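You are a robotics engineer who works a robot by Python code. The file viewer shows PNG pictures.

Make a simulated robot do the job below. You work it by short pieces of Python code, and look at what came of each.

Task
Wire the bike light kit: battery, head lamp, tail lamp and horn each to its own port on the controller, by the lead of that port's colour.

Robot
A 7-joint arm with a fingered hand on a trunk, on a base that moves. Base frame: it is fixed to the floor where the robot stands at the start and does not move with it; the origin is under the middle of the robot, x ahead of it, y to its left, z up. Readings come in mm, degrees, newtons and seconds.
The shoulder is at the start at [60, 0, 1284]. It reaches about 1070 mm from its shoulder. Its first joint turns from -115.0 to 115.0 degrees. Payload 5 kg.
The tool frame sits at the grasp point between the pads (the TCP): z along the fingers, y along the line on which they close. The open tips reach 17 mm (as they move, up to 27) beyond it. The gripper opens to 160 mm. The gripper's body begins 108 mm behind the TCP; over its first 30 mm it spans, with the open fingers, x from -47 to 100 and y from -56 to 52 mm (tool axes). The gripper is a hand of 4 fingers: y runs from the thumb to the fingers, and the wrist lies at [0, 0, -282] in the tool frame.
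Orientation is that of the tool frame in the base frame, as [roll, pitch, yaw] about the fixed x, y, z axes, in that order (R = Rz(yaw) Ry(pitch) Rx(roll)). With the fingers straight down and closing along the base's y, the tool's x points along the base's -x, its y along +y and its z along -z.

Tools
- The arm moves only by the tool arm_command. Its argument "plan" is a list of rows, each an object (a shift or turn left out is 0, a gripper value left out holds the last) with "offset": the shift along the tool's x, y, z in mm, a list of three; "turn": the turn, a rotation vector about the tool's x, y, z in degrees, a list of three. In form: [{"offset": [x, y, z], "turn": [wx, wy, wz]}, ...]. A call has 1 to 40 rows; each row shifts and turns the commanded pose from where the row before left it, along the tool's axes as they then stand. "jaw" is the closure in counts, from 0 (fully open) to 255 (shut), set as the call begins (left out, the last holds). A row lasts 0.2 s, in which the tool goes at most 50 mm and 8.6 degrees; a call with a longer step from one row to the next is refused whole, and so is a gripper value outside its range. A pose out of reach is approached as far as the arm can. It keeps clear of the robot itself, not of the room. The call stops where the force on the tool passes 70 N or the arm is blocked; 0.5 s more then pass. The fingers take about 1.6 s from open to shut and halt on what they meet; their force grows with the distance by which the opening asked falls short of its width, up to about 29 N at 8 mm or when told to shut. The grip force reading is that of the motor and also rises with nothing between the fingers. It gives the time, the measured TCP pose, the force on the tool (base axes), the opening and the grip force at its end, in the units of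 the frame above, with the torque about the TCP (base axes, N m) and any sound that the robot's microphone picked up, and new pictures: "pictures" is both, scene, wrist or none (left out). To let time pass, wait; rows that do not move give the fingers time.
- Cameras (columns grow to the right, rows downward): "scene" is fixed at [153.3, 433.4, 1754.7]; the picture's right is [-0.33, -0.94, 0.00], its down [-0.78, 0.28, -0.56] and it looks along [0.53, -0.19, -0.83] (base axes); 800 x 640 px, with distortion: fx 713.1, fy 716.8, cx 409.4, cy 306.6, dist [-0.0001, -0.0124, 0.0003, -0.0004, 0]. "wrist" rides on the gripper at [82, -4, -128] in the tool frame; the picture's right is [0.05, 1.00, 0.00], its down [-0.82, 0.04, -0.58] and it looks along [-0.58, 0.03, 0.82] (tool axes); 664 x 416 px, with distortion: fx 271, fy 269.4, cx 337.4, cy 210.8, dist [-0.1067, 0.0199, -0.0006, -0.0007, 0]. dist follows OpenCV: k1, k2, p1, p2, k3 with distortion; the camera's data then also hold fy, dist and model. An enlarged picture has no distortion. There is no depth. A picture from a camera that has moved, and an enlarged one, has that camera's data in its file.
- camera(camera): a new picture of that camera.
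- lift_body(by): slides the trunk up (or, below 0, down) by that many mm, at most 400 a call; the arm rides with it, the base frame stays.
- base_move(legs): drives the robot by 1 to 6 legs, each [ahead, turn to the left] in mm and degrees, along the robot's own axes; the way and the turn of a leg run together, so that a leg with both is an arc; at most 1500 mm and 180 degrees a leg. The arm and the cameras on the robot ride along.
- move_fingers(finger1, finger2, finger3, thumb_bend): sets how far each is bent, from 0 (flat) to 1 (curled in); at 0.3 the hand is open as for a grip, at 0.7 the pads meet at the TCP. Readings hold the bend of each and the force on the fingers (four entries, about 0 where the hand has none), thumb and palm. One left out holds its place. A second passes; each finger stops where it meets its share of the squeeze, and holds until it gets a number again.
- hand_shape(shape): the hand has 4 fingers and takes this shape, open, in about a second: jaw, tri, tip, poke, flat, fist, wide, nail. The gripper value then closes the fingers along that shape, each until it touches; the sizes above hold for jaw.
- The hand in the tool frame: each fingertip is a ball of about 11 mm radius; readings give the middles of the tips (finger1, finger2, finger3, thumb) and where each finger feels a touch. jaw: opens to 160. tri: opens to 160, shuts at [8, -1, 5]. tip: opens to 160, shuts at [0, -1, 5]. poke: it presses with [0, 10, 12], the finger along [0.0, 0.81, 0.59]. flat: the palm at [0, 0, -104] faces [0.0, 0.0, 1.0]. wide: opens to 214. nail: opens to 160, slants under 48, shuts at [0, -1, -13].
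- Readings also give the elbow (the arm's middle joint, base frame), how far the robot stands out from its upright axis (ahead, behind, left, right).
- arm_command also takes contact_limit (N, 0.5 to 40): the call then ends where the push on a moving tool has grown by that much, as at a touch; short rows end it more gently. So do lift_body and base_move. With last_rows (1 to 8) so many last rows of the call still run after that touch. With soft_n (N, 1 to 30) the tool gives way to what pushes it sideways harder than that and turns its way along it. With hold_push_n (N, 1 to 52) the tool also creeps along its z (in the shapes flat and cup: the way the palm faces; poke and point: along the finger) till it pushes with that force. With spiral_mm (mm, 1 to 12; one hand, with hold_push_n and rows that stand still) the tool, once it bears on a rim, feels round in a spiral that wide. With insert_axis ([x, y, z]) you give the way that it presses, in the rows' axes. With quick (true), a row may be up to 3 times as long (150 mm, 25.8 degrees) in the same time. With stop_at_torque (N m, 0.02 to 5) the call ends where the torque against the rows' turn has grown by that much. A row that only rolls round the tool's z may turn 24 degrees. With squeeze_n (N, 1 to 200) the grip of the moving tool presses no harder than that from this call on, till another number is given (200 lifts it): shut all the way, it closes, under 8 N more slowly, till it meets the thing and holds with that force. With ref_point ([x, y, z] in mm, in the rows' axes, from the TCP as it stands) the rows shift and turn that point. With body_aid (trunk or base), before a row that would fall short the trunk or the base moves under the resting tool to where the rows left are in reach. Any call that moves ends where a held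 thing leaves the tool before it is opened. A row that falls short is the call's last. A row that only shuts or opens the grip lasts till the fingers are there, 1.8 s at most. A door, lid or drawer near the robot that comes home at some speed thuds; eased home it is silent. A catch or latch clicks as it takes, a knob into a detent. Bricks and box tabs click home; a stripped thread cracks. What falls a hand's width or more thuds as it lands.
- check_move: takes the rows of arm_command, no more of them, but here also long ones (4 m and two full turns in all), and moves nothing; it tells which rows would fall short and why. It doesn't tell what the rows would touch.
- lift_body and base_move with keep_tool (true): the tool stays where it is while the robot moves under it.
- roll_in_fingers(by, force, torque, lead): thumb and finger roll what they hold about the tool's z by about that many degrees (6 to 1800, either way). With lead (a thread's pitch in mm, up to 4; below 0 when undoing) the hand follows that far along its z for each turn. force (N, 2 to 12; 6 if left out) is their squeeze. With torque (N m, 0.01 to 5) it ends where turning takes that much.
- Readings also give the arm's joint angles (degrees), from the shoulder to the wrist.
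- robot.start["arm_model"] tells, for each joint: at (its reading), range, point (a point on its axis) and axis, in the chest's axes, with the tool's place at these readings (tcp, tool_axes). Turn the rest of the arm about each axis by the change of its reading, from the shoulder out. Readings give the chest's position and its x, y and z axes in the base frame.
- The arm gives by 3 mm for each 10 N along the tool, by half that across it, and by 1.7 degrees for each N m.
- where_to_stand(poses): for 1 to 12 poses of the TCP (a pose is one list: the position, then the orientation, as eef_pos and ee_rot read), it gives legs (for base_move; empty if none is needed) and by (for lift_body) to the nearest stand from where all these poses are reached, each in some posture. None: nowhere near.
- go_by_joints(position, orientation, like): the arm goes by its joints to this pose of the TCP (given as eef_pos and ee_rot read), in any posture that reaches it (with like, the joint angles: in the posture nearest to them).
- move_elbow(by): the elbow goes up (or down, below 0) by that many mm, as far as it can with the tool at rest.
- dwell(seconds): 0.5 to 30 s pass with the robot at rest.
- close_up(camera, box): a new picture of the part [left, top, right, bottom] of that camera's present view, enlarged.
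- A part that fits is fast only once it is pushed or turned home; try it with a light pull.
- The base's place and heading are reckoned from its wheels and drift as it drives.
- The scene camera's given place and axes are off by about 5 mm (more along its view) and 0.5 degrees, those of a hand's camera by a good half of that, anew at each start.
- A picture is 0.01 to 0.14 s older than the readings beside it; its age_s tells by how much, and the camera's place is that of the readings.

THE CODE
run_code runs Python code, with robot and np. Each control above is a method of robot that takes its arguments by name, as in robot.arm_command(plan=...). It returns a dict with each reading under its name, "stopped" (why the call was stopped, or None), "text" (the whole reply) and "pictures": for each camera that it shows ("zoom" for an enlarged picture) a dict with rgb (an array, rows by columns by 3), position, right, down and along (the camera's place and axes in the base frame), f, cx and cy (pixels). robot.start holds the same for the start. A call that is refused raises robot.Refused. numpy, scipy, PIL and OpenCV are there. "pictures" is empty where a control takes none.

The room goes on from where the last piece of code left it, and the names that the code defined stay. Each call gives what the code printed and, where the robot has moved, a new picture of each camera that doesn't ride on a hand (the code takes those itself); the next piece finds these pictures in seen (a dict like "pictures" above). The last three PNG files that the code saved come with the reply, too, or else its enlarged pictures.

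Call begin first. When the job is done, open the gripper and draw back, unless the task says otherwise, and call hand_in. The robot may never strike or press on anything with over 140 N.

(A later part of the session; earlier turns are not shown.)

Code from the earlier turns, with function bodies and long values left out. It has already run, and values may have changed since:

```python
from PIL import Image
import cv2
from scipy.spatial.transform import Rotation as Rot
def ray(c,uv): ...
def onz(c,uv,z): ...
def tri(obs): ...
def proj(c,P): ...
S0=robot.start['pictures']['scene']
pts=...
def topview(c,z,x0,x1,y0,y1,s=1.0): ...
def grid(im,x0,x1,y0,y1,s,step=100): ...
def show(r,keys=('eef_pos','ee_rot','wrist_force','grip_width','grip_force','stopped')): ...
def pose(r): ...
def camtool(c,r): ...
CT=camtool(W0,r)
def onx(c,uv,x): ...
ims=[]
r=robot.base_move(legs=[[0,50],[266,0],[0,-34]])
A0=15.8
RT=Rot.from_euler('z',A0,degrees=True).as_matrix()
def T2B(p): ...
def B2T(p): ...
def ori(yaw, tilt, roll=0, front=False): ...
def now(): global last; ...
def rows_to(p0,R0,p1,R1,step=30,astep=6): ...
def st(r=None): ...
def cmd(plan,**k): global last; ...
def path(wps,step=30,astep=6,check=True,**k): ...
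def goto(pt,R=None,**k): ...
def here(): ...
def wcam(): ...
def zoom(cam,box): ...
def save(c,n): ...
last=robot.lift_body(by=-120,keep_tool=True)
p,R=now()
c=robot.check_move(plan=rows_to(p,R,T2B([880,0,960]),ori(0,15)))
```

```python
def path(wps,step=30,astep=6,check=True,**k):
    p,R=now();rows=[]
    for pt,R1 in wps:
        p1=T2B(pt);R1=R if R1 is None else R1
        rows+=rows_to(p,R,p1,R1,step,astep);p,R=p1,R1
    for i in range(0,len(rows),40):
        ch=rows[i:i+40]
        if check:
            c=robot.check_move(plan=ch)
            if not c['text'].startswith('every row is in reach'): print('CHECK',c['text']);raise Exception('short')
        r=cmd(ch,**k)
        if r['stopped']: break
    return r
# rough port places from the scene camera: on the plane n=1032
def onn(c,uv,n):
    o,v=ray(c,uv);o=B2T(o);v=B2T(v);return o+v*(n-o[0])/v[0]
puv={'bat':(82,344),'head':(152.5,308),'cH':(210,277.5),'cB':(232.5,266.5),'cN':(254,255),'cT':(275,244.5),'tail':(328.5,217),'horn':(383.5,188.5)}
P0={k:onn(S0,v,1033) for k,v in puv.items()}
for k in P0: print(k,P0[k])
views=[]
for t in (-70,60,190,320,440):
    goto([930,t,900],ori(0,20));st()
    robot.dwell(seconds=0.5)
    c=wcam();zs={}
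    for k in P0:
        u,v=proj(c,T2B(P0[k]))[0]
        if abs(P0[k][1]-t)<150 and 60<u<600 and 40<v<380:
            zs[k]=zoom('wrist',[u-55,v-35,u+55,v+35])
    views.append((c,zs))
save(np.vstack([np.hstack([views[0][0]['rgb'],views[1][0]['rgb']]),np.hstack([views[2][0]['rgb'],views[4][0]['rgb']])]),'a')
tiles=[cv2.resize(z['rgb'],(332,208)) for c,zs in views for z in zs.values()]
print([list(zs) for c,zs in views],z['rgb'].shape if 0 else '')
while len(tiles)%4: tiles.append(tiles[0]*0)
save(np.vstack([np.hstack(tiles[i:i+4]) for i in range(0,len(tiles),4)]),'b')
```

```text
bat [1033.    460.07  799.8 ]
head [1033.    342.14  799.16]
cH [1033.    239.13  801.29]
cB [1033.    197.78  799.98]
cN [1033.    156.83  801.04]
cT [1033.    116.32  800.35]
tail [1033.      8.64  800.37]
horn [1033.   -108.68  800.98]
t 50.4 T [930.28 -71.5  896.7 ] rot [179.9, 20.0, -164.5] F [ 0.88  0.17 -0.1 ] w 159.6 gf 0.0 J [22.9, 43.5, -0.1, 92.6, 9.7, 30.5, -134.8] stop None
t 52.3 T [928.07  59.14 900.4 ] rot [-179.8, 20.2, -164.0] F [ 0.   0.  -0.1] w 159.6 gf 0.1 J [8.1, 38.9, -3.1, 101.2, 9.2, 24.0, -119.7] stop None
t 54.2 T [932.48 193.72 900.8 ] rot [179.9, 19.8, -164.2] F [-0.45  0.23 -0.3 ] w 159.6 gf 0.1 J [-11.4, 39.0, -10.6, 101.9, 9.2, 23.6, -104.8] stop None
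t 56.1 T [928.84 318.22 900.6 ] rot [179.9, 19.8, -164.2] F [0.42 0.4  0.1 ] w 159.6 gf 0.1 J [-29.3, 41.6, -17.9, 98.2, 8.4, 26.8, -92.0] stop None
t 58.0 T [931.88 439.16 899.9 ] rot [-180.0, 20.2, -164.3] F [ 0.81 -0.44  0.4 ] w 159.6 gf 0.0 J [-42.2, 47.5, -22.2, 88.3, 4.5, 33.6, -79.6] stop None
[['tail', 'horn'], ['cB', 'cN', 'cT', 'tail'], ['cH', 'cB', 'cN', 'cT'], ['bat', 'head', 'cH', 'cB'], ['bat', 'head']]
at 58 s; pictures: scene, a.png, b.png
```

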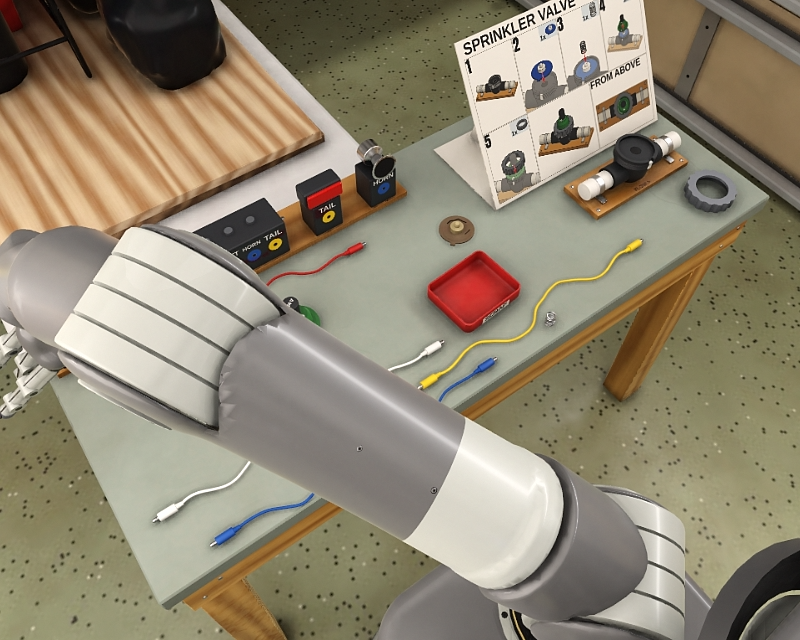

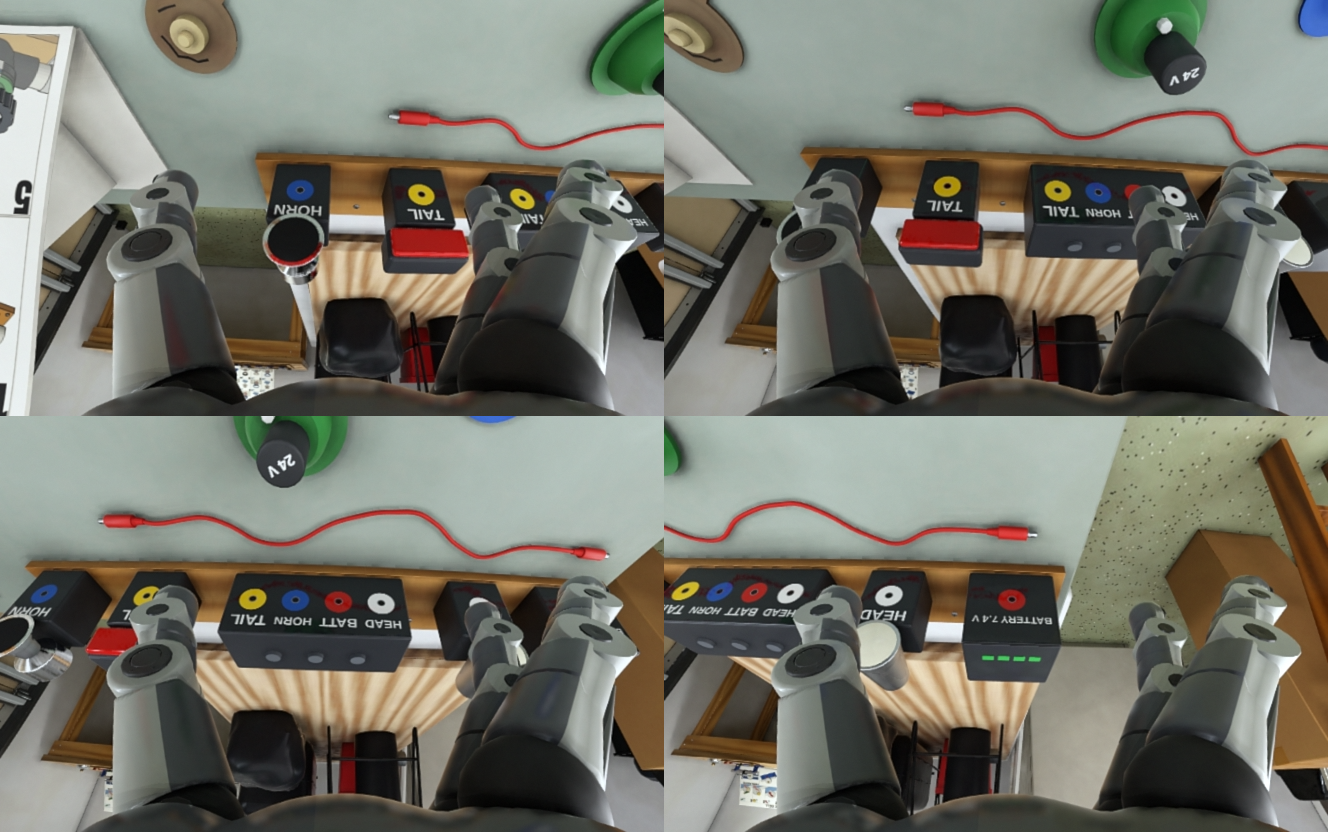

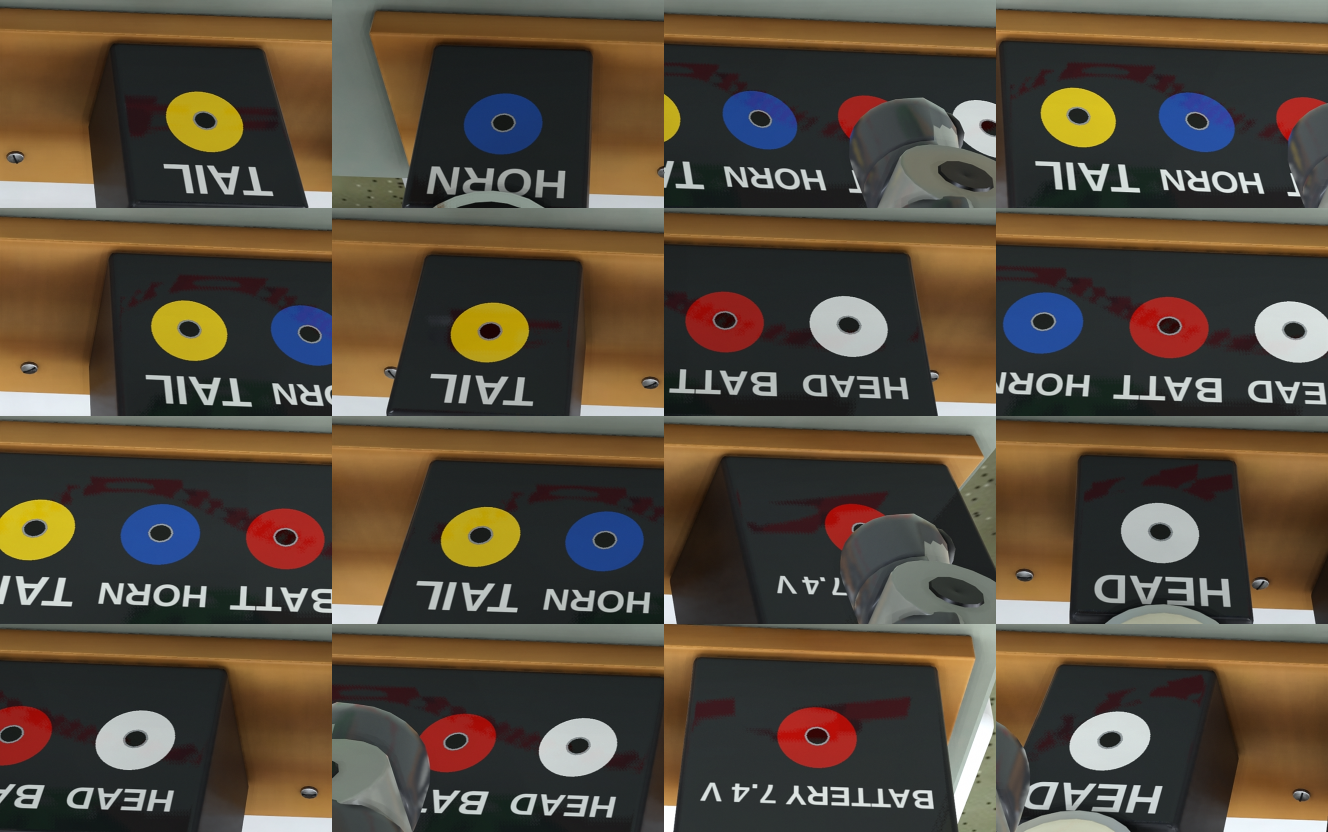

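```python
col={'bat':'r','cB':'r','head':'w','cH':'w','cN':'b','horn':'b','cT':'y','tail':'y'}
def cmask(rgb,c):
    r,g,b=[rgb[...,i].astype(int) for i in range(3)]
    if c=='r': return (r>95)&(r>2.2*g)&(r>2.2*b)
    if c=='y': return (r>120)&(g>0.7*r)&(b<0.5*g)
    if c=='b': return (b>75)&(b>1.7*r)&(b>1.25*g)
    if c=='w': return (r>130)&(g>130)&(b>130)
def ring(z,k,P=None):
    m=cmask(z['rgb'],col[k]).astype(np.uint8)
    cs,_=cv2.findContours(m,cv2.RETR_EXTERNAL,cv2.CHAIN_APPROX_NONE)
    P=P0[k] if P is None else P
    best=None
    for c in cs:
        if len(c)<150: continue
        pts=np.array([onn(z,tuple(map(float,q)),P[0]) for q in c[::3,0]])[:,1:]
        A=np.c_[2*pts,np.ones(len(pts))];s=np.linalg.lstsq(A,(pts**2).sum(1),rcond=None)[0]
        rad=np.sqrt(s[2]+s[0]**2+s[1]**2);e=np.std(np.linalg.norm(pts-s[:2],axis=1))
        if np.linalg.norm(s[:2]-P[1:])<18 and 9<rad<16 and e<0.4: best=(s[:2],rad,e)
    if best is None: return None
    return proj(z,T2B([P[0],*best[0]]))[0],best
obs={k:[] for k in P0}
for c,zs in views:
    for k,z in zs.items():
        o=ring(z,k)
        if o: obs[k].append((z,o[0]));print(k,o[1])
for k in obs:
    if len(obs[k])>1:
        p,e=tri(obs[k]);print(k,B2T(p),e)
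z=zoom('wrist',[300,90,410,150]);save(z,'a');zr=z
```

```text
tail (array([ 22.92, 807.77]), np.float64(14.180714225718903), np.float64(0.07761367782241256))
horn (array([-107.22,  808.88]), np.float64(14.089502878451608), np.float64(0.07311762219892518))
cN (array([170.68, 807.8 ]), np.float64(14.414314905070475), np.float64(0.06532470641230881))
cT (array([125.25, 808.12]), np.float64(14.18819788912434), np.float64(0.07766552218256952))
tail (array([  6.28, 808.91]), np.float64(14.052942488344947), np.float64(0.0778750853519147))
cH (array([246.12, 806.25]), np.float64(14.34471201288075), np.float64(0.0717959444785601))
cB (array([200.33, 806.67]), np.float64(14.374711953618956), np.float64(0.07136568528890866))
cN (array([154.71, 807.04]), np.float64(14.40867967991153), np.float64(0.08044698015614712))
cT (array([109.35, 807.45]), np.float64(14.15932256296463), np.float64(0.10701700817900309))
head (array([341.5 , 805.09]), np.float64(14.318725202667723), np.float64(0.08643055649668152))
cH (array([226.82, 805.94]), np.float64(14.293993672386316), np.float64(0.07832996191137619))
bat (array([455.44, 804.14]), np.float64(14.614419948621322), np.float64(0.10222520920976391))
cH [1002.96  238.66  831.4 ] [0.21 0.21]
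cN [1009.29  158.63  827.19] [0.12 0.12]
cT [1009.56  118.05  827.29] [0.09 0.09]
tail [1007.7    11.82  828.95] [0.53 0.53]
at 58 s; pictures: a.png
```

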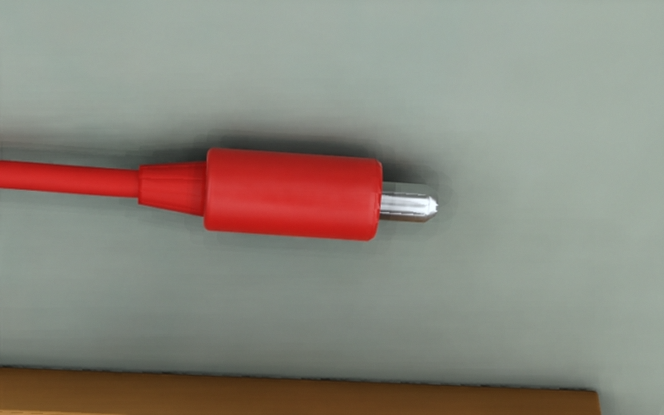

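```python
V=[v[0] for v in views]
def T(obs): 
    p,e=tri(obs);return B2T(p),e
print('redR tip',*T([(V[0],(389,115.5)),(V[1],(241,107)),(V[2],(99,104.5))]))
print('redL tip',*T([(V[2],(608.5,139.5)),(zr,(438,206))]))
print('with scene R',*T([(V[0],(389,115.5)),(V[1],(241,107)),(V[2],(99,104.5)),(S0,(366,244))]))
print('solenoid top',*T([(V[1],(519,73)),(V[2],(282,48)),(S0,(290,302))]))
print('board corner R top',*T([(V[0],(256,159)),(V[1],(138,153)),(V[2],(25,150))]))
print('ctrl top front right',*T([(V[1],(359,226)),(V[2],(218,213))]))
print('horn mouth ctr',*T([(V[0],(294,240)),(V[2],(13,216)),(S0,(385,167))]))
print('lamp ctr',*T([(V[4],(214,231)),(S0,(142,287))]))
for k in ['cH','cN','cT','tail']:
    print(k,*T(obs[k]+[(S0,puv[k])]))
for k in ['bat','head','horn','cB']:
    print(k,*T(obs[k]+[(S0,puv[k])]))
for z in (775,780,785,790):
  print(z,[B2T(onz(zr,uv,z))[:2] for uv in [(438,206),(380,201),(206,189),(139,184),(290,151),(285,236),(410,183),(408,222)]])
save(V[3],'a')
```

```text
redR tip [952.98 -26.06 784.73] [0.62 0.31 0.65]
redL tip [959.43 472.65 788.68] [0.05 0.05]
with scene R [953.89 -24.17 784.1 ] [1.8  2.46 1.94 5.63]
solenoid top [879.17 163.65 843.88] [2.81 2.08 4.83]
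board corner R top [1008.86 -152.93  789.75] [0.44 0.45 0.25]
ctrl top front right [1027.71   85.79  854.82] [2.92 2.92]
horn mouth ctr [1011.47 -102.28  877.7 ] [3.07 2.04 2.23]
lamp ctr [1007.54  341.72  884.9 ] [1.09 1.09]
cH [1007.99  240.06  828.63] [0.97 3.24 3.94]
cN [1013.68  160.27  823.94] [0.49 2.35 2.  ]
cT [1013.48  119.6   824.15] [0.35 2.86 3.17]
tail [1014.71   14.09  823.12] [0.86 3.84 3.15]
bat [1021.63  456.63  813.89] [2.18 2.18]
head [1023.11  341.49  812.55] [1.29 1.29]
horn [1026.07 -105.01  812.23] [2.17 2.17]
cB [1019.89  200.34  817.09] [0.75 0.75]
775 [array([969.49, 475.07]), array([969.13, 465.62]), array([968.62, 437.55]), array([968.35, 426.81]), array([960.88, 450.4 ]), array([976.82, 450.9 ]), array([965.49, 469.94]), array([972.84, 470.69])]
780 [array([965.83, 474.19]), array([965.48, 464.95]), array([964.98, 437.52]), array([964.72, 427.03]), array([957.43, 450.08]), array([973.  , 450.57]), array([961.93, 469.18]), array([969.11, 469.91])]
785 [array([962.18, 473.31]), array([961.84, 464.29]), array([961.35, 437.5 ]), array([961.09, 427.26]), array([953.97, 449.76]), array([969.18, 450.24]), array([958.36, 468.41]), array([965.37, 469.13])]
790 [array([958.52, 472.42]), array([958.19, 463.62]), array([957.71, 437.47]), array([957.47, 427.48]), array([950.51, 449.44]), array([965.35, 449.91]), array([954.8 , 467.65]), array([961.64, 468.34])]
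at 58 s; pictures: a.png
```

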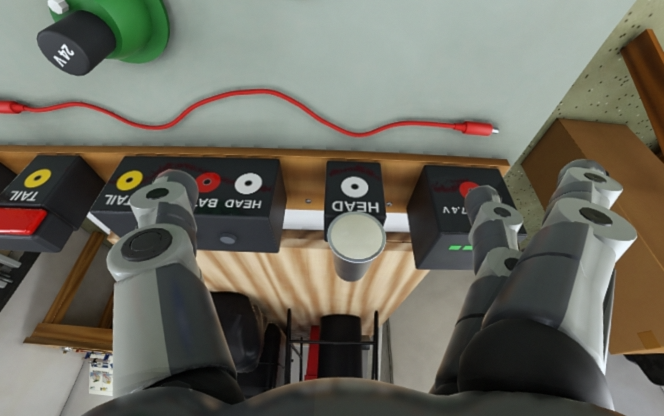

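```python
goto([880,190,950],ori(0,20));
last=robot.lift_body(by=-200,keep_tool=True);st()
rr=robot.camera(camera='wrist');CT0=camtool(rr['pictures']['wrist'],last)
print({k:np.round(CT0[k],4).tolist() for k in('position','right','down','along')})
class Est: pass
E=Est();E.p,E.R=pose(last);E.k=1;E.log=[]
def now(): return E.p.copy(),E.R.copy()
def resync(): E.p,E.R=pose(last);E.k=1
def cmd(plan,track=True,**k):
    global last
    last=robot.arm_command(plan=plan,**k)
    p,R=now()
    for row in plan:
        p=p+R@np.array(row.get('offset',[0,0,0]),float);R=R@Rot.from_rotvec(np.radians(row.get('turn',[0,0,0]))).as_matrix()
    pm,Rm=pose(last);d=pm-p;w=Rot.from_matrix(Rm@R.T).as_rotvec()
    E.res=(B2T(d),np.degrees(B2T(w)));E.log.append(np.r_[E.res])
    if last['stopped'] or 'hold_push_n' in k or 'soft_n' in k or np.linalg.norm(d)>7: resync()
    elif not track: E.p,E.R=p,R
    else:
        E.k=min(E.k+1,8);E.p=p+d/E.k;E.R=Rot.from_rotvec(w/E.k).as_matrix()@R
    return last
def rings_in(c0,keys,P):
    out={}
    for k in keys:
        u,v=proj(c0,T2B(P[k]))[0]
        if 45<u<620 and 30<v<385:
            z=zoom('wrist',[u-40,v-25,u+40,v+25]);o=ring(z,k,P[k])
            if o:
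                oo,vv=ray(z,o[0]);M=np.array([z['right'],z['down'],z['along']]);x=M@vv
                out[k]=(x[:2]/x[2],o[1][1],z)
    return out
for k in P0: P0[k]=np.array([1013,P0[k][1]+1,824.])
cal=[]
for pt,o in [([930,180,900],(0,20,0)),([930,120,900],(20,20,0)),([930,240,900],(-20,20,0)),([970,180,880],(0,30,0)),([900,180,910],(0,35,0)),([940,180,930],(0,5,0)),([930,130,910],(0,20,15)),([930,230,910],(0,20,-15)),([960,100,880],(7,30,0)),([960,260,880],(7,30,0)),([900,180,980],(0,15,0)),([975,200,870],(7,30,0))]:
    goto(pt,ori(*o),track=False);robot.dwell(seconds=0.5)
    c=wcam();ob=rings_in(c,['cH','cB','cN','cT','head','tail'],P0)
    cal.append((now(),pose(last),ob));print(E.res,list(ob),last['joint angles'],last['stopped'])
save(c,'a')
```

```text
t 64.2 T [879.82 190.54 952.8 ] rot [179.9, 20.2, -164.3] F [ 0.38  0.62 -0.4 ] w 159.6 gf 0.0 J [-22.5, 13.3, -22.3, 100.5, -8.4, 54.9, -106.2] stop None
{'position': [81.2104, -3.7404, -126.9568], 'right': [0.0514, 0.9986, 0.0014], 'down': [-0.8152, 0.0427, -0.5775], 'along': [-0.5768, 0.0285, 0.8163]}
(array([-0.81,  1.35, -0.5 ]), array([ 0.09,  0.2 , -0.17])) ['cH', 'cB', 'cN', 'cT'] [-17.9, 23.2, -20.2, 95.0, -2.3, 51.0, -109.4] None
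(array([ 0.25, -0.26, -1.2 ]), array([-0.05,  0.41,  0.03])) ['cH', 'cB', 'cN', 'cT', 'tail'] [-1.2, 24.0, -11.6, 92.7, 4.0, 55.8, -144.2] None
(array([ 1.84, -0.78, -2.4 ]), array([-0.26,  0.1 , -0.  ])) ['cH', 'cB', 'cN', 'cT', 'head'] [-32.4, 27.1, -28.3, 91.2, -10.6, 54.9, -78.0] None
(array([ 1.43, -0.31, -1.  ]), array([0. , 0. , 0.1])) ['cH', 'cB', 'cN', 'cT', 'head', 'tail'] [-13.7, 24.6, -15.0, 98.5, 3.2, 32.4, -105.3] None
(array([ 1.82,  1.61, -1.4 ]), array([-0.16, -0.1 ,  0.09])) ['cH', 'cB', 'cN', 'cT', 'head', 'tail'] [-18.3, 11.2, -17.5, 114.7, 0.1, 22.6, -98.4] None
(array([1.52, 0.88, 0.2 ]), array([-0.4 ,  0.  , -0.03])) ['cH', 'cB', 'cN', 'cT'] [-13.2, 33.3, -18.0, 72.1, -14.1, 84.2, -118.9] None
(array([ 1.  ,  0.85, -2.4 ]), array([-0.17,  0.41, -0.09])) ['cH', 'cB', 'cN', 'cT', 'head'] [1.4, 23.7, -11.5, 93.0, 13.9, 58.5, -130.5] None
(array([ 0.73,  1.63, -1.5 ]), array([-0.09,  0.08,  0.09])) ['cH', 'cB', 'cN', 'cT', 'tail'] [-33.7, 26.4, -26.0, 91.6, -24.0, 55.5, -90.4] None
(array([ 1.24,  3.28, -1.8 ]), array([-0.38,  0.26, -0.1 ])) ['cB', 'cN', 'cT', 'tail'] [3.7, 23.6, -5.5, 99.4, 10.8, 34.1, -128.6] None
(array([ 2.53,  0.26, -2.1 ]), array([-0.37,  0.16, -0.2 ])) ['cH', 'cB', 'cN', 'cT', 'head'] [-19.0, 24.2, -12.8, 99.0, 0.5, 32.0, -102.9] None
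(array([ 0.7, -1.6,  2. ]), array([-0.29, -0.2 ,  0.22])) ['cH', 'cB', 'cN', 'cT', 'head', 'tail'] [-16.3, 18.1, -18.4, 88.2, -12.9, 70.0, -112.5] None
(array([ 0.17,  2.84, -0.8 ]), array([-0.2 ,  0.18, -0.1 ])) ['cH', 'cB', 'cN', 'cT', 'tail'] [-12.1, 25.9, -12.3, 97.8, 7.8, 32.1, -114.9] None
at 86 s; pictures: scene, a.png
```

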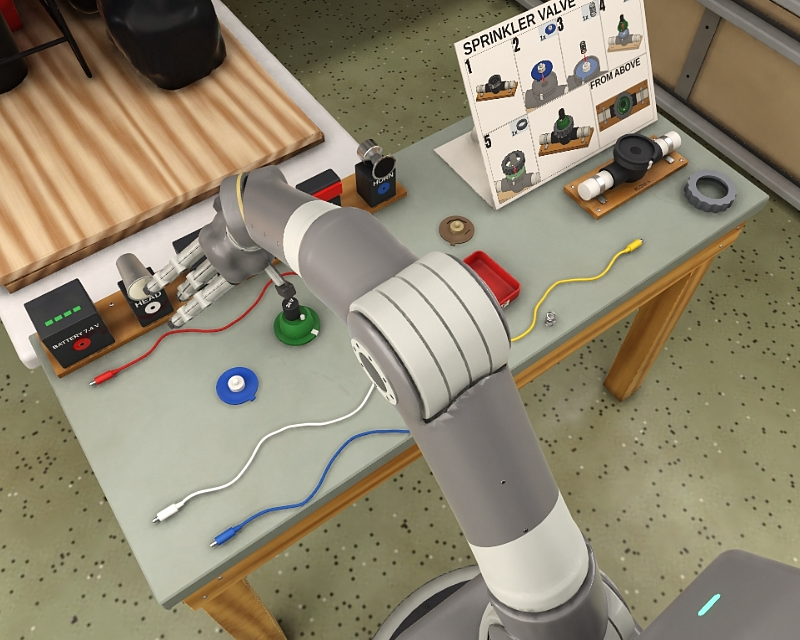

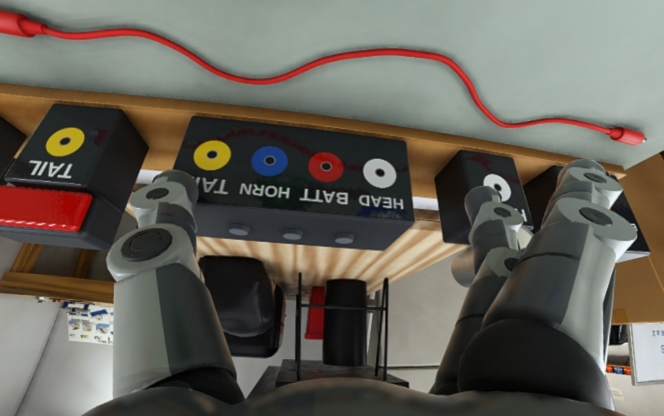

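```python
from scipy.optimize import least_squares
L=np.array(E.log);print(L.mean(0),L.std(0))
off=L.mean(0)
dp0=T2B(off[:3]);dR0=Rot.from_rotvec(np.radians(T2B(off[3:]))).as_matrix()
Mn=np.array([CT0['right'],CT0['down'],CT0['along']]);Mn=Rot.from_matrix(Mn).as_matrix();cn=np.array([82,-4,-128.])
keys=['cH','cB','cN','cT','head','tail']
def solve(src,sp,sa):
    def f(x):
        c=cn+x[:3];M=Mn@Rot.from_rotvec(np.radians(x[3:6])).as_matrix();P={k:T2B(x[6+3*i:9+3*i]) for i,k in enumerate(keys)}
        out=[x[:3]/3,x[3:6]/0.4]
        for j,(tr,me,ob) in enumerate(cal):
            p,R=(tr[0]+dp0,dR0@tr[1]) if src=='t' else me
            e=x[24+6*j:30+6*j];p=p+e[:3];R=Rot.from_rotvec(np.radians(e[3:])).as_matrix()@R
            out+=[e[:3]/sp,e[3:]/sa]
            for k,o in ob.items():
                q=M@(R.T@(P[k]-p)-c);out.append((q[:2]/q[2]-o[0])*271/0.1)
        return np.concatenate(out)
    x0=np.r_[np.zeros(6),np.concatenate([P0[k] for k in keys]),np.zeros(6*len(cal))]
    s=least_squares(f,x0);x=s.x
    cov=np.linalg.inv(s.jac.T@s.jac)
    print(src,'cost',s.cost,'mount',x[:6],'sd',np.sqrt(np.diag(cov))[:9]);print(x[6:24].reshape(-1,3));print('view err sd',x[24:].reshape(-1,6).std(0))
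    return x
xm=solve('m',1.2,0.15);xt=solve('t',0.4,0.08)
```

```text
[ 1.04  0.81 -1.07 -0.19  0.12 -0.01] [0.86 1.38 1.19 0.15 0.18 0.12]
m cost 10.835203922242789 mount [ 0.54  1.35  1.59  0.19 -0.24  0.12] sd [1.82 1.91 1.93 0.21 0.21 0.26 1.57 1.73 1.8 ]
[[1003.54  238.73  827.36]
 [1004.08  198.8   827.31]
 [1004.5   158.87  827.37]
 [1004.9   119.08  827.43]
 [1002.19  338.46  827.39]
 [1005.92   14.56  827.5 ]]
view err sd [0.79 0.62 0.53 0.06 0.03 0.06]
t cost 99.35652555443824 mount [ 1.36  3.52  4.02 -0.08  0.06  0.28] sd [0.84 0.92 0.91 0.12 0.12 0.14 0.65 0.76 0.74]
[[1003.68  239.87  826.19]
 [1004.13  200.11  826.46]
 [1004.59  160.38  826.73]
 [1005.04  120.76  826.99]
 [1002.8   339.56  825.3 ]
 [1006.     16.77  827.68]]
view err sd [0.55 0.85 0.91 0.09 0.07 0.06]
at 86 s; pictures: none, as the robot has not moved
```

```python
CC=cn+xm[:3];MC=Mn@Rot.from_rotvec(np.radians(xm[3:6])).as_matrix()
def fix(c,pr=None):
    p,R=pr or pose(last);d=dict(c);d['position']=p+R@CC
    d['right'],d['down'],d['along']=[R@MC[i] for i in range(3)];return d
def wcam(): return fix(robot.camera(camera='wrist')['pictures']['wrist'])
def zoom(cam,box):
    z=robot.close_up(camera=cam,box=[int(round(b)) for b in box])['pictures']['zoom']
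    return fix(z) if cam=='wrist' else z
def recal(c):
    Mg=np.array([c['right'],c['down'],c['along']]);R=(Mn.T@Mg).T;p=np.array(c['position'])-R@cn
    return fix(c,(p,R))
for i,k in enumerate(keys): P0[k]=xm[6+3*i:9+3*i].copy()
for k,o in cal[-1][2].items(): print(k,ring(fix(o[2]),k)[1])
for k in ('bat','horn'):
    z,uv=obs[k][0];n=1004.2-(P0[k][1]-190)*0.0115;print(k,onn(recal(z),uv,n));P0[k]=onn(recal(z),uv,n)
V=[recal(v[0]) for v in views];zr=recal(zr)
for z in (785,788,791):
  print(z,[B2T(onz(zr,uv,z))[:2] for uv in [(438,206),(380,201),(206,189),(139,184)]],B2T(onz(V[1],(241,107),z)))
for k,v in pts.items(): print(k,B2T(onz(S0,v,788)))
def chk(wps):
    p,R=now();rows=[]
    for pt,R1 in wps:
        p1=T2B(pt);rows+=rows_to(p,R,p1,R1,150,25);p,R=p1,R1
    return robot.check_move(plan=rows)['text'].split('\nfingertips')[0]
for nm,w in {'redL':[([900,450,900],ori(50,30)),([900,450,800],ori(97,30))],'whL':[([720,450,900],ori(50,30)),([720,450,800],ori(97,30))],'blL':[([640,400,900],ori(50,30)),([640,400,800],ori(97,30))],'yeL':[([680,50,900],ori(50,30)),([680,50,800],ori(97,30))],'whR':[([720,0,900],ori(-50,30)),([720,0,800],ori(-83,30))],'yeR':[([690,-380,900],ori(-50,30)),([690,-380,800],ori(-83,30))]}.items():
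    print(nm,chk(w))
```

```text
cH (array([240.38, 826.48]), np.float64(12.626841229036476), np.float64(0.06322103247598429))
cB (array([200.28, 826.4 ]), np.float64(12.676701000252132), np.float64(0.06479543081621894))
cN (array([160.16, 826.37]), np.float64(12.71007807729307), np.float64(0.06554667772144682))
cT (array([120.14, 826.42]), np.float64(12.559145091591564), np.float64(0.10304003585713309))
tail (array([ 15.04, 826.4 ]), np.float64(12.48919801489764), np.float64(0.07833756171931205))
bat [1001.08  455.09  828.18]
horn [1007.62 -101.16  826.26]
785 [array([959.6 , 475.22]), array([959.27, 466.29]), array([958.82, 439.79]), array([958.59, 429.66])] [950.44 -23.01 785.  ]
788 [array([957.42, 474.68]), array([957.1 , 465.88]), array([956.66, 439.76]), array([956.43, 429.78])] [948.37 -21.83 788.  ]
791 [array([955.25, 474.14]), array([954.93, 465.47]), array([954.5 , 439.73]), array([954.27, 429.9 ])] [946.3  -20.66 791.  ]
red L tip [966.93 477.08 788.  ]
red L tail [963.61 433.36 788.  ]
red R tip [952.52 -17.05 788.  ]
red R tail [956.94  27.45 788.  ]
wh L tip [716.27 484.55 788.  ]
wh L tail [714.79 439.28 788.  ]
wh R tip [714.11 -10.39 788.  ]
wh R tail [718.62  37.1  788.  ]
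bl L tip [641.99 437.15 788.  ]
bl L tail [639.49 392.12 788.  ]
bl R tip [642.56 -58.21 788.  ]
bl R tail [646.06 -13.4  788.  ]
ye L tip [673.47  73.22 788.  ]
ye L tail [669.46  28.8  788.  ]
ye R tip [ 679.58 -419.47  788.  ]
ye R tail [ 686.18 -367.7   788.  ]
tab FL [607.23 516.32 788.  ]
tab FR [ 618.19 -682.17  788.  ]
tab BL [1096.45  524.77  788.  ]
green [872.12 168.08 788.  ]
bluedisc [834.42 295.27 788.  ]
tray [751.06 -97.78 788.  ]
board FL [1004.25  509.08  788.  ]
board FR [1004.2  -142.92  788.  ]
redL every row is in reach
whL every row is in reach
blL every row is in reach
yeL would fall short: row 5 (row 5: joint 7 at its end (1 is at the shoulder); short by 37.0 mm and 18.0 degrees; another posture of the arm reaches the last pose; with body_aid the robot looks for a place from which the rows are in reach)
whR every row is in reach
yeR every row is in reach
at 86 s; pictures: scene
```

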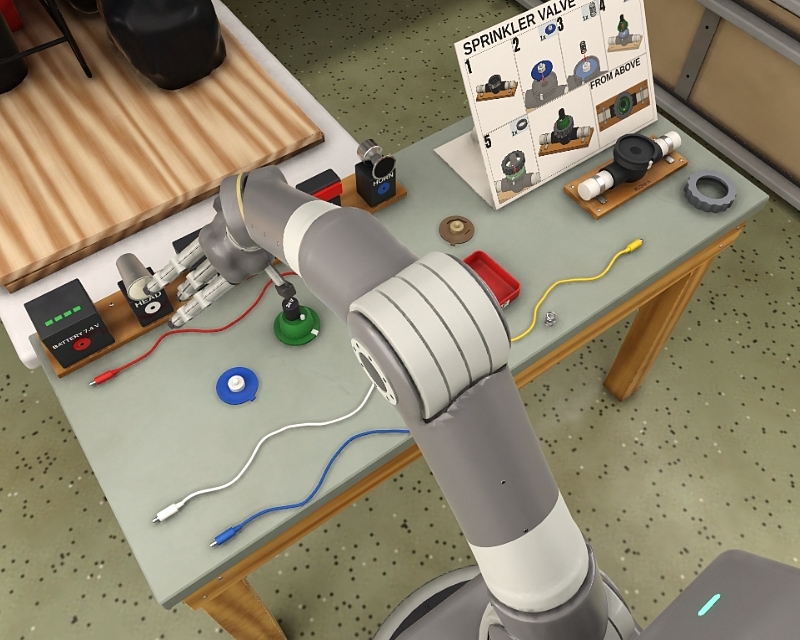

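```python
def tips(r=None):
    r=r or last;p,R=pose(r);return np.array([B2T(p+R@np.array(f)) for f in r['fingertips']])
goto([930,200,920],ori(0,30))
goto([890,420,900],ori(0,30),jaw=240)
goto([890,420,820]);st();print(last['fingertips'])
goto([890,420,785],step=2,contact_limit=2);st();print(last['text']);print(tips())
c=wcam();save(c,'a')
z=zoom('wrist',[270,150,400,232]);save(z,'b')
```

```text
t 90.7 T [888.11 420.37 820.  ] rot [179.8, 30.1, -164.1] F [-0.81 -0.29  0.  ] w 9.6 gf 0.1 J [-48.8, 28.5, -24.5, 104.7, -14.0, 26.2, -60.8] stop None
[[30.4, 125.1, -14.6], [0.1, 13.9, 5.9], [-29.4, 124.1, -14.7], [-0.1, -17.9, 3.3]]
t 93.7 T [889.87 419.97 799.6 ] rot [179.9, 30.1, -164.0] F [-0.44  0.64  1.  ] w 9.1 gf 0.0 J [-48.2, 30.4, -24.0, 105.2, -13.3, 23.5, -59.6] stop stopped in row 12: the force on the tool changed by as much as was asked; the commanded pose now lies on the row's line, as far along as the tool got
   >> touch: [-, -, -, [8.6, -19.4, 18.3]]
   >> stopped in row 12: the force on the tool changed by as much as was asked; the commanded pose now lies on the row's line, as far along as the tool got
t: 93.7
eef_pos: [741.9, 646.4, 799.6]
ee_rot: [179.9, 30.1, -164.0]
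wrist_force: [-0.6, 0.5, 1.0]
torque: [-0.02, -0.02, 0.02]
grip_width: 9.1
grip_force: 0.0
shape: tip
bend: [0.02, 0.68, 0.02, 0.67]
finger forces: [0.1, 0.1, 0.0, 0.0, 1.2, 0.0]
fingertips: [[30.4, 125.1, -14.6], [0.2, 14.6, 6.4], [-29.4, 124.1, -14.7], [0.0, -17.6, 4.1]]
touch: [-, -, -, [8.6, -19.4, 18.3]]
joint angles: [-48.2, 30.4, -24.0, 105.2, -13.3, 23.5, -59.6]
elbow: [344.8, 428.6, 1283.4]
joints allow a turn about the tool's z of: [310.0, -140.0]
trunk travel left (down, up): [-574.0, 416.0]
robot x, y, heading: [174.7, 216.8, 15.9]
stands out: [700.0, 302.0, 397.0, 345.0]
chest position: [171.8, 217.3, 963.6]
chest axes: [[0.9618, 0.2736, 0.0], [-0.2736, 0.9618, -0.0001], [-0.0001, 0.0001, 1.0]]
stopped in row 12: the force on the tool changed by as much as was asked; the commanded pose now lies on the row's line, as far along as the tool got
[[855.7  544.93 797.17]
 [892.84 434.59 793.98]
 [907.39 544.11 827.25]
 [892.   402.39 796.03]]
at 94 s; pictures: scene, a.png, b.png
```

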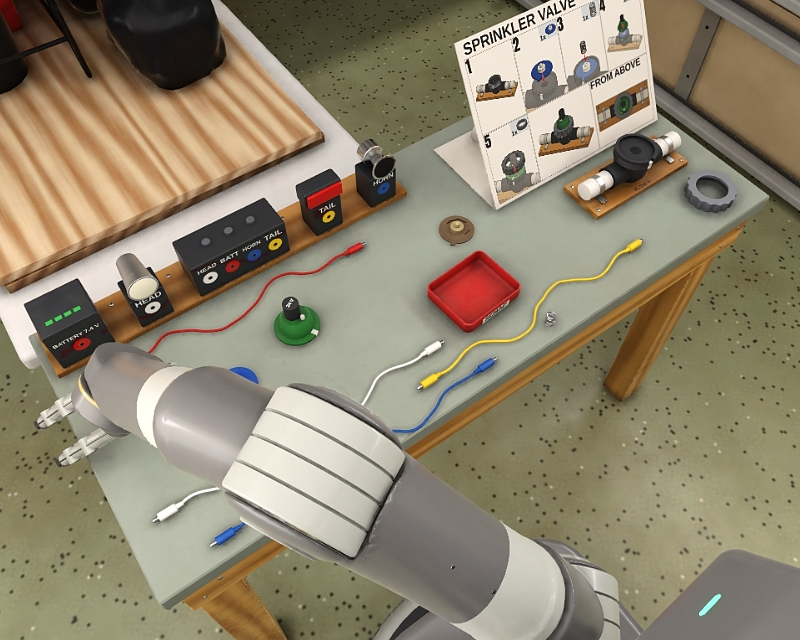

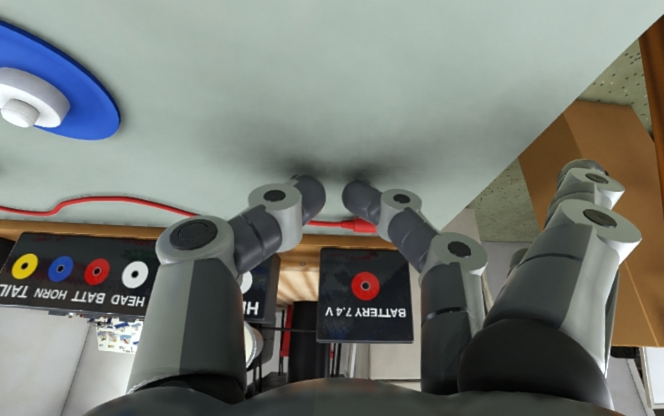

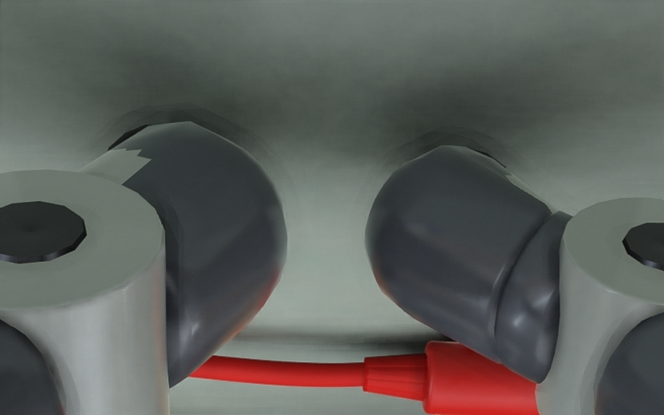

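```python
print('tail',*T([(z,(365,372)),(zr,(139,184))]))
print('bat',ring(zoom('wrist',[325,260,405,312]),'bat')[1])
def touch(pt,R,zmin=785,lim=2,**k):
    goto(pt,R,**k)
    goto([pt[0],pt[1],zmin],step=1.5,contact_limit=lim)
    p,Rm=pose(last);print('TCP',B2T(p),'F',last['wrist_force'],last['finger forces'],'w',last['grip_width'],last['fingertips'][1],last['fingertips'][3],last.get('touch'),tips()[:,2])
    return last
ims=[]
for tl in (0,15,30):
    goto([890,420,815])
    r=touch([890,420,812],ori(0,tl),lim=4,jaw=228)
    ims.append(zoom('wrist',[270,150,400,232])['rgb'])
goto([890,420,830])
last=robot.hand_shape(shape='nail')
r=touch([890,420,812],ori(0,0),zmin=770,lim=4,jaw=215)
ims.append(zoom('wrist',[270,150,400,232])['rgb'])
goto([890,420,840])
save(np.vstack([np.hstack(ims[:2]),np.hstack(ims[2:])]),'a')
```

```text
tail [959.33 429.15 784.08] [0.48 0.48]
bat (array([453.75, 826.98]), np.float64(12.583216435455636), np.float64(0.05977299522542743))
TCP [890.57 419.88 797.5 ] F [0.2, -0.3, 1.5] [0.0, 0.0, 0.0, 0.1, 1.7, 0.0] w 17.4 [-0.4, 18.8, 6.4] [-0.2, -21.0, 3.8] [None, None, None, [-2.3, -23.8, 19.1]] [812.1 791.1 812.2 793.7]
TCP [889.87 420.7  799.4 ] F [0.0, 0.6, 1.8] [0.0, 0.0, 0.1, 0.0, 2.3, 0.0] w 16.3 [-0.4, 18.8, 6.4] [0.4, -21.6, 4.3] [None, None, None, [8.4, -23.3, 19.1]] [805.75 793.31 821.12 795.14]
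TCP [889.05 420.   800.3 ] F [-0.4, 0.4, 0.7] [0.0, 0.0, 0.0, 0.0, 1.1, 0.0] w 16.3 [-0.4, 18.8, 6.4] [0.4, -21.6, 4.3] [None, None, None, [8.5, -24.5, 19.2]] [797.05 794.84 826.95 796.5 ]
TCP [890.62 420.8  779.4 ] F [0.8, 0.6, 1.3] [0.0, 0.7, 0.1, 0.1, 0.6, 0.1] w 25.6 [0.1, 23.6, -12.0] [0.5, -24.8, -14.4] [None, [5.3, 17.6, -1.2], None, [0.1, -25.4, -0.6]] [794.44 791.52 794.95 793.67]
at 118 s; pictures: scene, a.png
```

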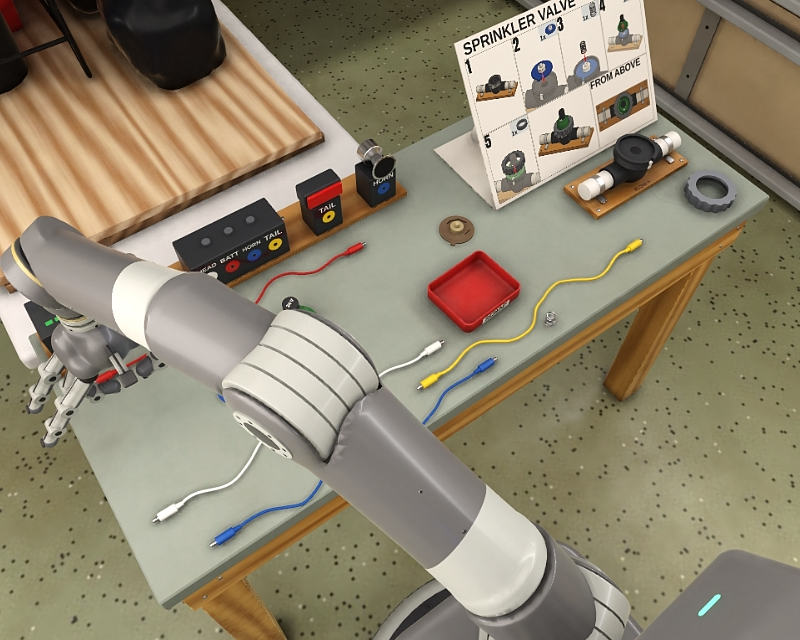

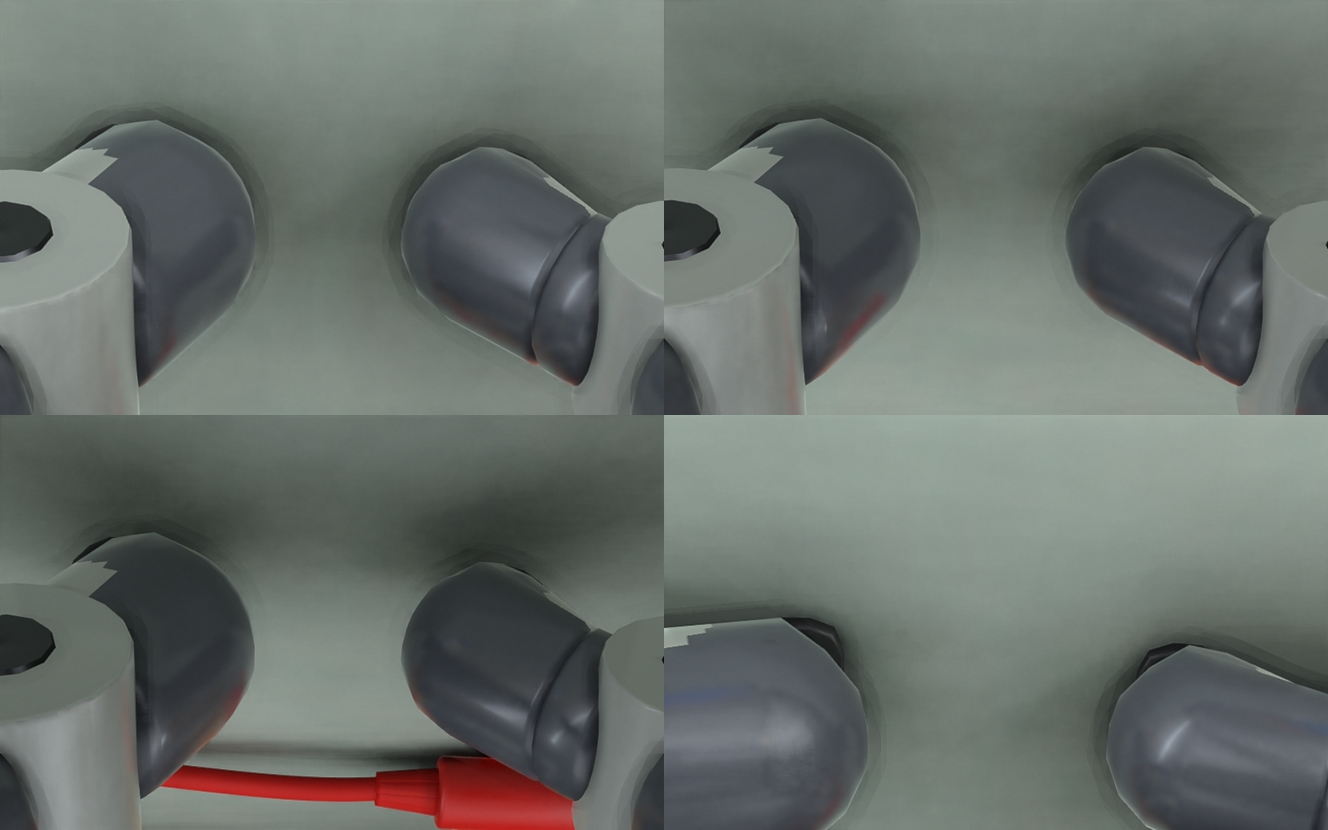

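```python
ZT=778.8;ZP=ZT+6.1
last=robot.hand_shape(shape='tip')
goto([860,440,880],ori(20,15),jaw=205)
goto([715,452,870],ori(97,30))
goto([715,452,835]);st()
c=wcam();save(c,'a')
def zat(P,w=130,cam='wrist',c=None):
    c=c or (wcam() if cam=='wrist' else S0)
    u,v=proj(c,T2B(P))[0];h=w*(416/664 if cam=='wrist' else 0.8)
    W,H=(664,416) if cam=='wrist' else (800,640)
    u=np.clip(u,w/2,W-w/2);v=np.clip(v,h/2,H-h/2)
    return zoom(cam,[u-w/2,v-h/2,u+w/2,v+h/2])
z=zat([715,460,ZP]);save(z,'b')
```

```text
t 125.3 T [715.2  452.77 832.9 ] rot [179.9, 30.2, -67.3] F [-0.36 -0.52 -0.6 ] w 31.4 gf 0.1 J [36.5, 38.5, 69.7, 114.9, -23.2, 46.1, -166.1] stop None
at 125 s; pictures: scene, a.png, b.png
```

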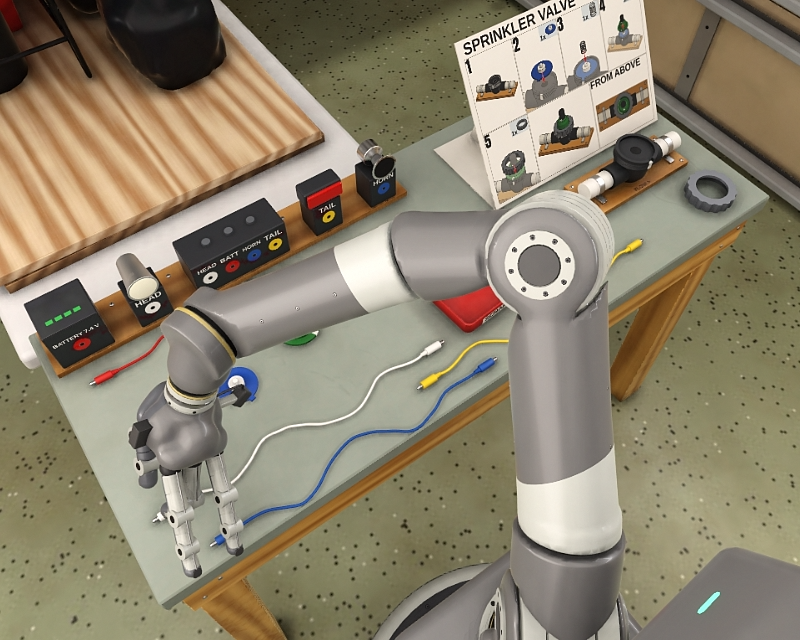

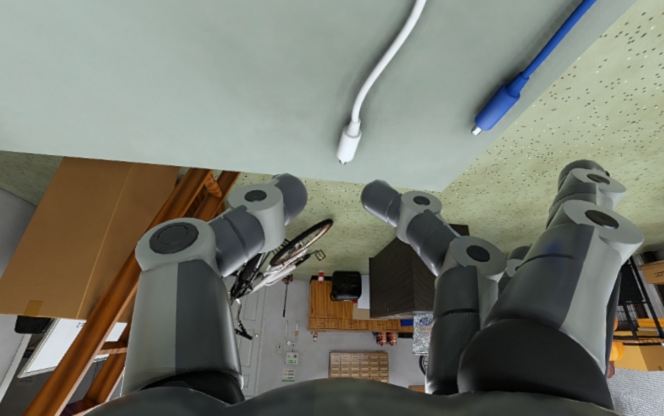

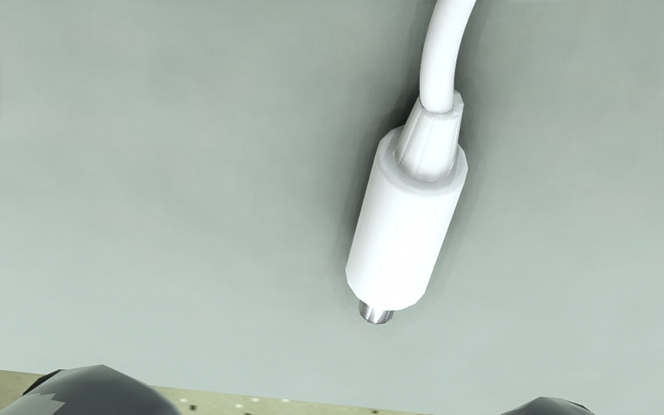

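```python
from scipy import ndimage as ndi
PL=dict(r=6.1,L=26.3,rl=10.2,r1=4.1,r2=3.0,pl=9.0,pr=2.85)
def pmask(rgb,c):
    f=cv2.GaussianBlur(rgb,(0,0),1.0).astype(int);r,g,b=f[...,0],f[...,1],f[...,2]
    if c=='w': m=(b>=g-4)&(r>=g-7)&(g>135)
    if c=='r': m=(r>70)&(r>1.55*g)&(r>1.55*b)
    if c=='y': m=(r>90)&(g>0.6*r)&(b<0.6*g)&(r>0.95*g)
    if c=='b': m=(b>60)&(b>1.5*r)&(b>1.2*g)
    return ndi.binary_fill_holes(ndi.binary_opening(m,iterations=1))
def pdir(yaw,pitch=0):
    y,p=np.radians([yaw,pitch]);return np.array([np.cos(y)*np.cos(p),np.sin(y)*np.cos(p),np.sin(p)])
def circ(C,d,r,n=36):
    a=np.cross(d,[0,0,1.]);a/=np.linalg.norm(a);b=np.cross(a,d);t=np.arange(n)*2*np.pi/n
    return C+r*(np.outer(np.cos(t),a)+np.outer(np.sin(t),b))
def projT(c,P): return proj(c,np.atleast_2d(P)@RT.T)
def pmodel(F,d):
    r,L=PL['r'],PL['L']
    body=np.vstack([circ(F,d,r-0.7),circ(F-0.8*d,d,r),circ(F-(L-0.8)*d,d,r),circ(F-L*d,d,r-0.7)])
    rel=np.vstack([circ(F-L*d,d,PL['r1']),circ(F-(L+PL['rl'])*d,d,PL['r2'])])
    pin=np.vstack([circ(F,d,PL['pr']),circ(F+(PL['pl']-1.5)*d,d,PL['pr']),circ(F+PL['pl']*d,d,1.2)])
    return body,rel,pin
def hull(c,P):
    q=projT(c,P);i=cv2.convexHull(q.astype(np.float32),returnPoints=False)[:,0];return q,i
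def sil(c,F,d):
    parts=pmodel(F,d);H=[hull(c,p) for p in parts];polys=[q[i].astype(np.float32) for q,i in H];S=[]
    cord=np.vstack([circ(F-(PL['L']+PL['rl'])*d,d,3.2),circ(F-(PL['L']+PL['rl']+8)*d,d,4)]);q,i=hull(c,cord);polys.append(q[i].astype(np.float32))
    for j in (0,1):
        q,idx=H[j]
        for a,b in zip(idx,np.roll(idx,-1)):
            n=int(max(1,np.linalg.norm(q[a]-q[b])//5))
            for s in np.arange(n)/n:
                u=q[a]*(1-s)+q[b]*s
                if all(cv2.pointPolygonTest(polys[k],tuple(map(float,u)),True)<-2 for k in range(4) if k!=j): S.append((j,a,b,s))
    return S
def silpts(c,F,d,S):
    parts=pmodel(F,d);Q=[projT(c,parts[0]),projT(c,parts[1])]
    return np.array([Q[j][a]*(1-s)+Q[j][b]*s for j,a,b,s in S])
def fitplug(zs,cl,F,yaw,pitch=0,sd=(20,20,0.1,30,0.1),occ=None,name='b'):
    zs=zs if isinstance(zs,list) else [zs]
    D=[]
    for z in zs:
        m=pmask(z['rgb'],cl);D.append(ndi.distance_transform_edt(~m)-ndi.distance_transform_edt(m))
    x0=np.r_[F,yaw,pitch].astype(float);x=x0.copy()
    for sc in (25,10,4,2,1.5):
        Ss=[sil(z,x[:3],pdir(*x[3:])) for z in zs]
        if occ is not None:
            for i,z in enumerate(zs):
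                u=silpts(z,x[:3],pdir(*x[3:]),Ss[i]);o=occ(z);Ss[i]=[s for s,q in zip(Ss[i],u) if not o[int(np.clip(q[1],0,o.shape[0]-1)),int(np.clip(q[0],0,o.shape[1]-1))]]
        def f(x):
            out=[(x-x0)/np.array(sd)*3]
            for z,S,d_ in zip(zs,Ss,D):
                u=silpts(z,x[:3],pdir(*x[3:]),S);e=ndi.map_coordinates(d_,[u[:,1],u[:,0]],order=1,mode='nearest')
                out.append(np.sign(e)*sc*np.sqrt(np.log1p((e/sc)**2)))
            return np.concatenate(out)
        s=least_squares(f,x,diff_step=None,x_scale=1.0,max_nfev=30);x=s.x
    e=s.fun[5:];ims=[]
    for z in zs:
        im=z['rgb'].copy()
        for P in pmodel(x[:3],pdir(*x[3:])):
            q,i=hull(z,P);cv2.polylines(im,[np.round(q[i]*16).astype(np.int32)],True,(255,0,255) if cl!='r' else (0,255,255),1,cv2.LINE_AA,4)
        ims.append(cv2.resize(im,(int(im.shape[1]*416/im.shape[0]),416)))
    if name: save(np.hstack(ims),name)
    print('plug front',x[:3],'yaw %.1f pitch %.1f'%tuple(x[3:]),'med err %.2f'%np.median(abs(e)),'n',len(e))
    return x
g=B2T(onz(z,(385,280),ZP))
xw=fitplug(z,'w',g,90,name='a')
xr=fitplug(zr,'r',[959,466,ZP],89,name='b')
```

```text
plug front [704.57 476.11 784.89] yaw 90.8 pitch -0.0 med err 2.73 n 77
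plug front [959.16 465.87 784.88] yaw 89.3 pitch 0.0 med err 0.98 n 110
at 125 s; pictures: a.png, b.png
```

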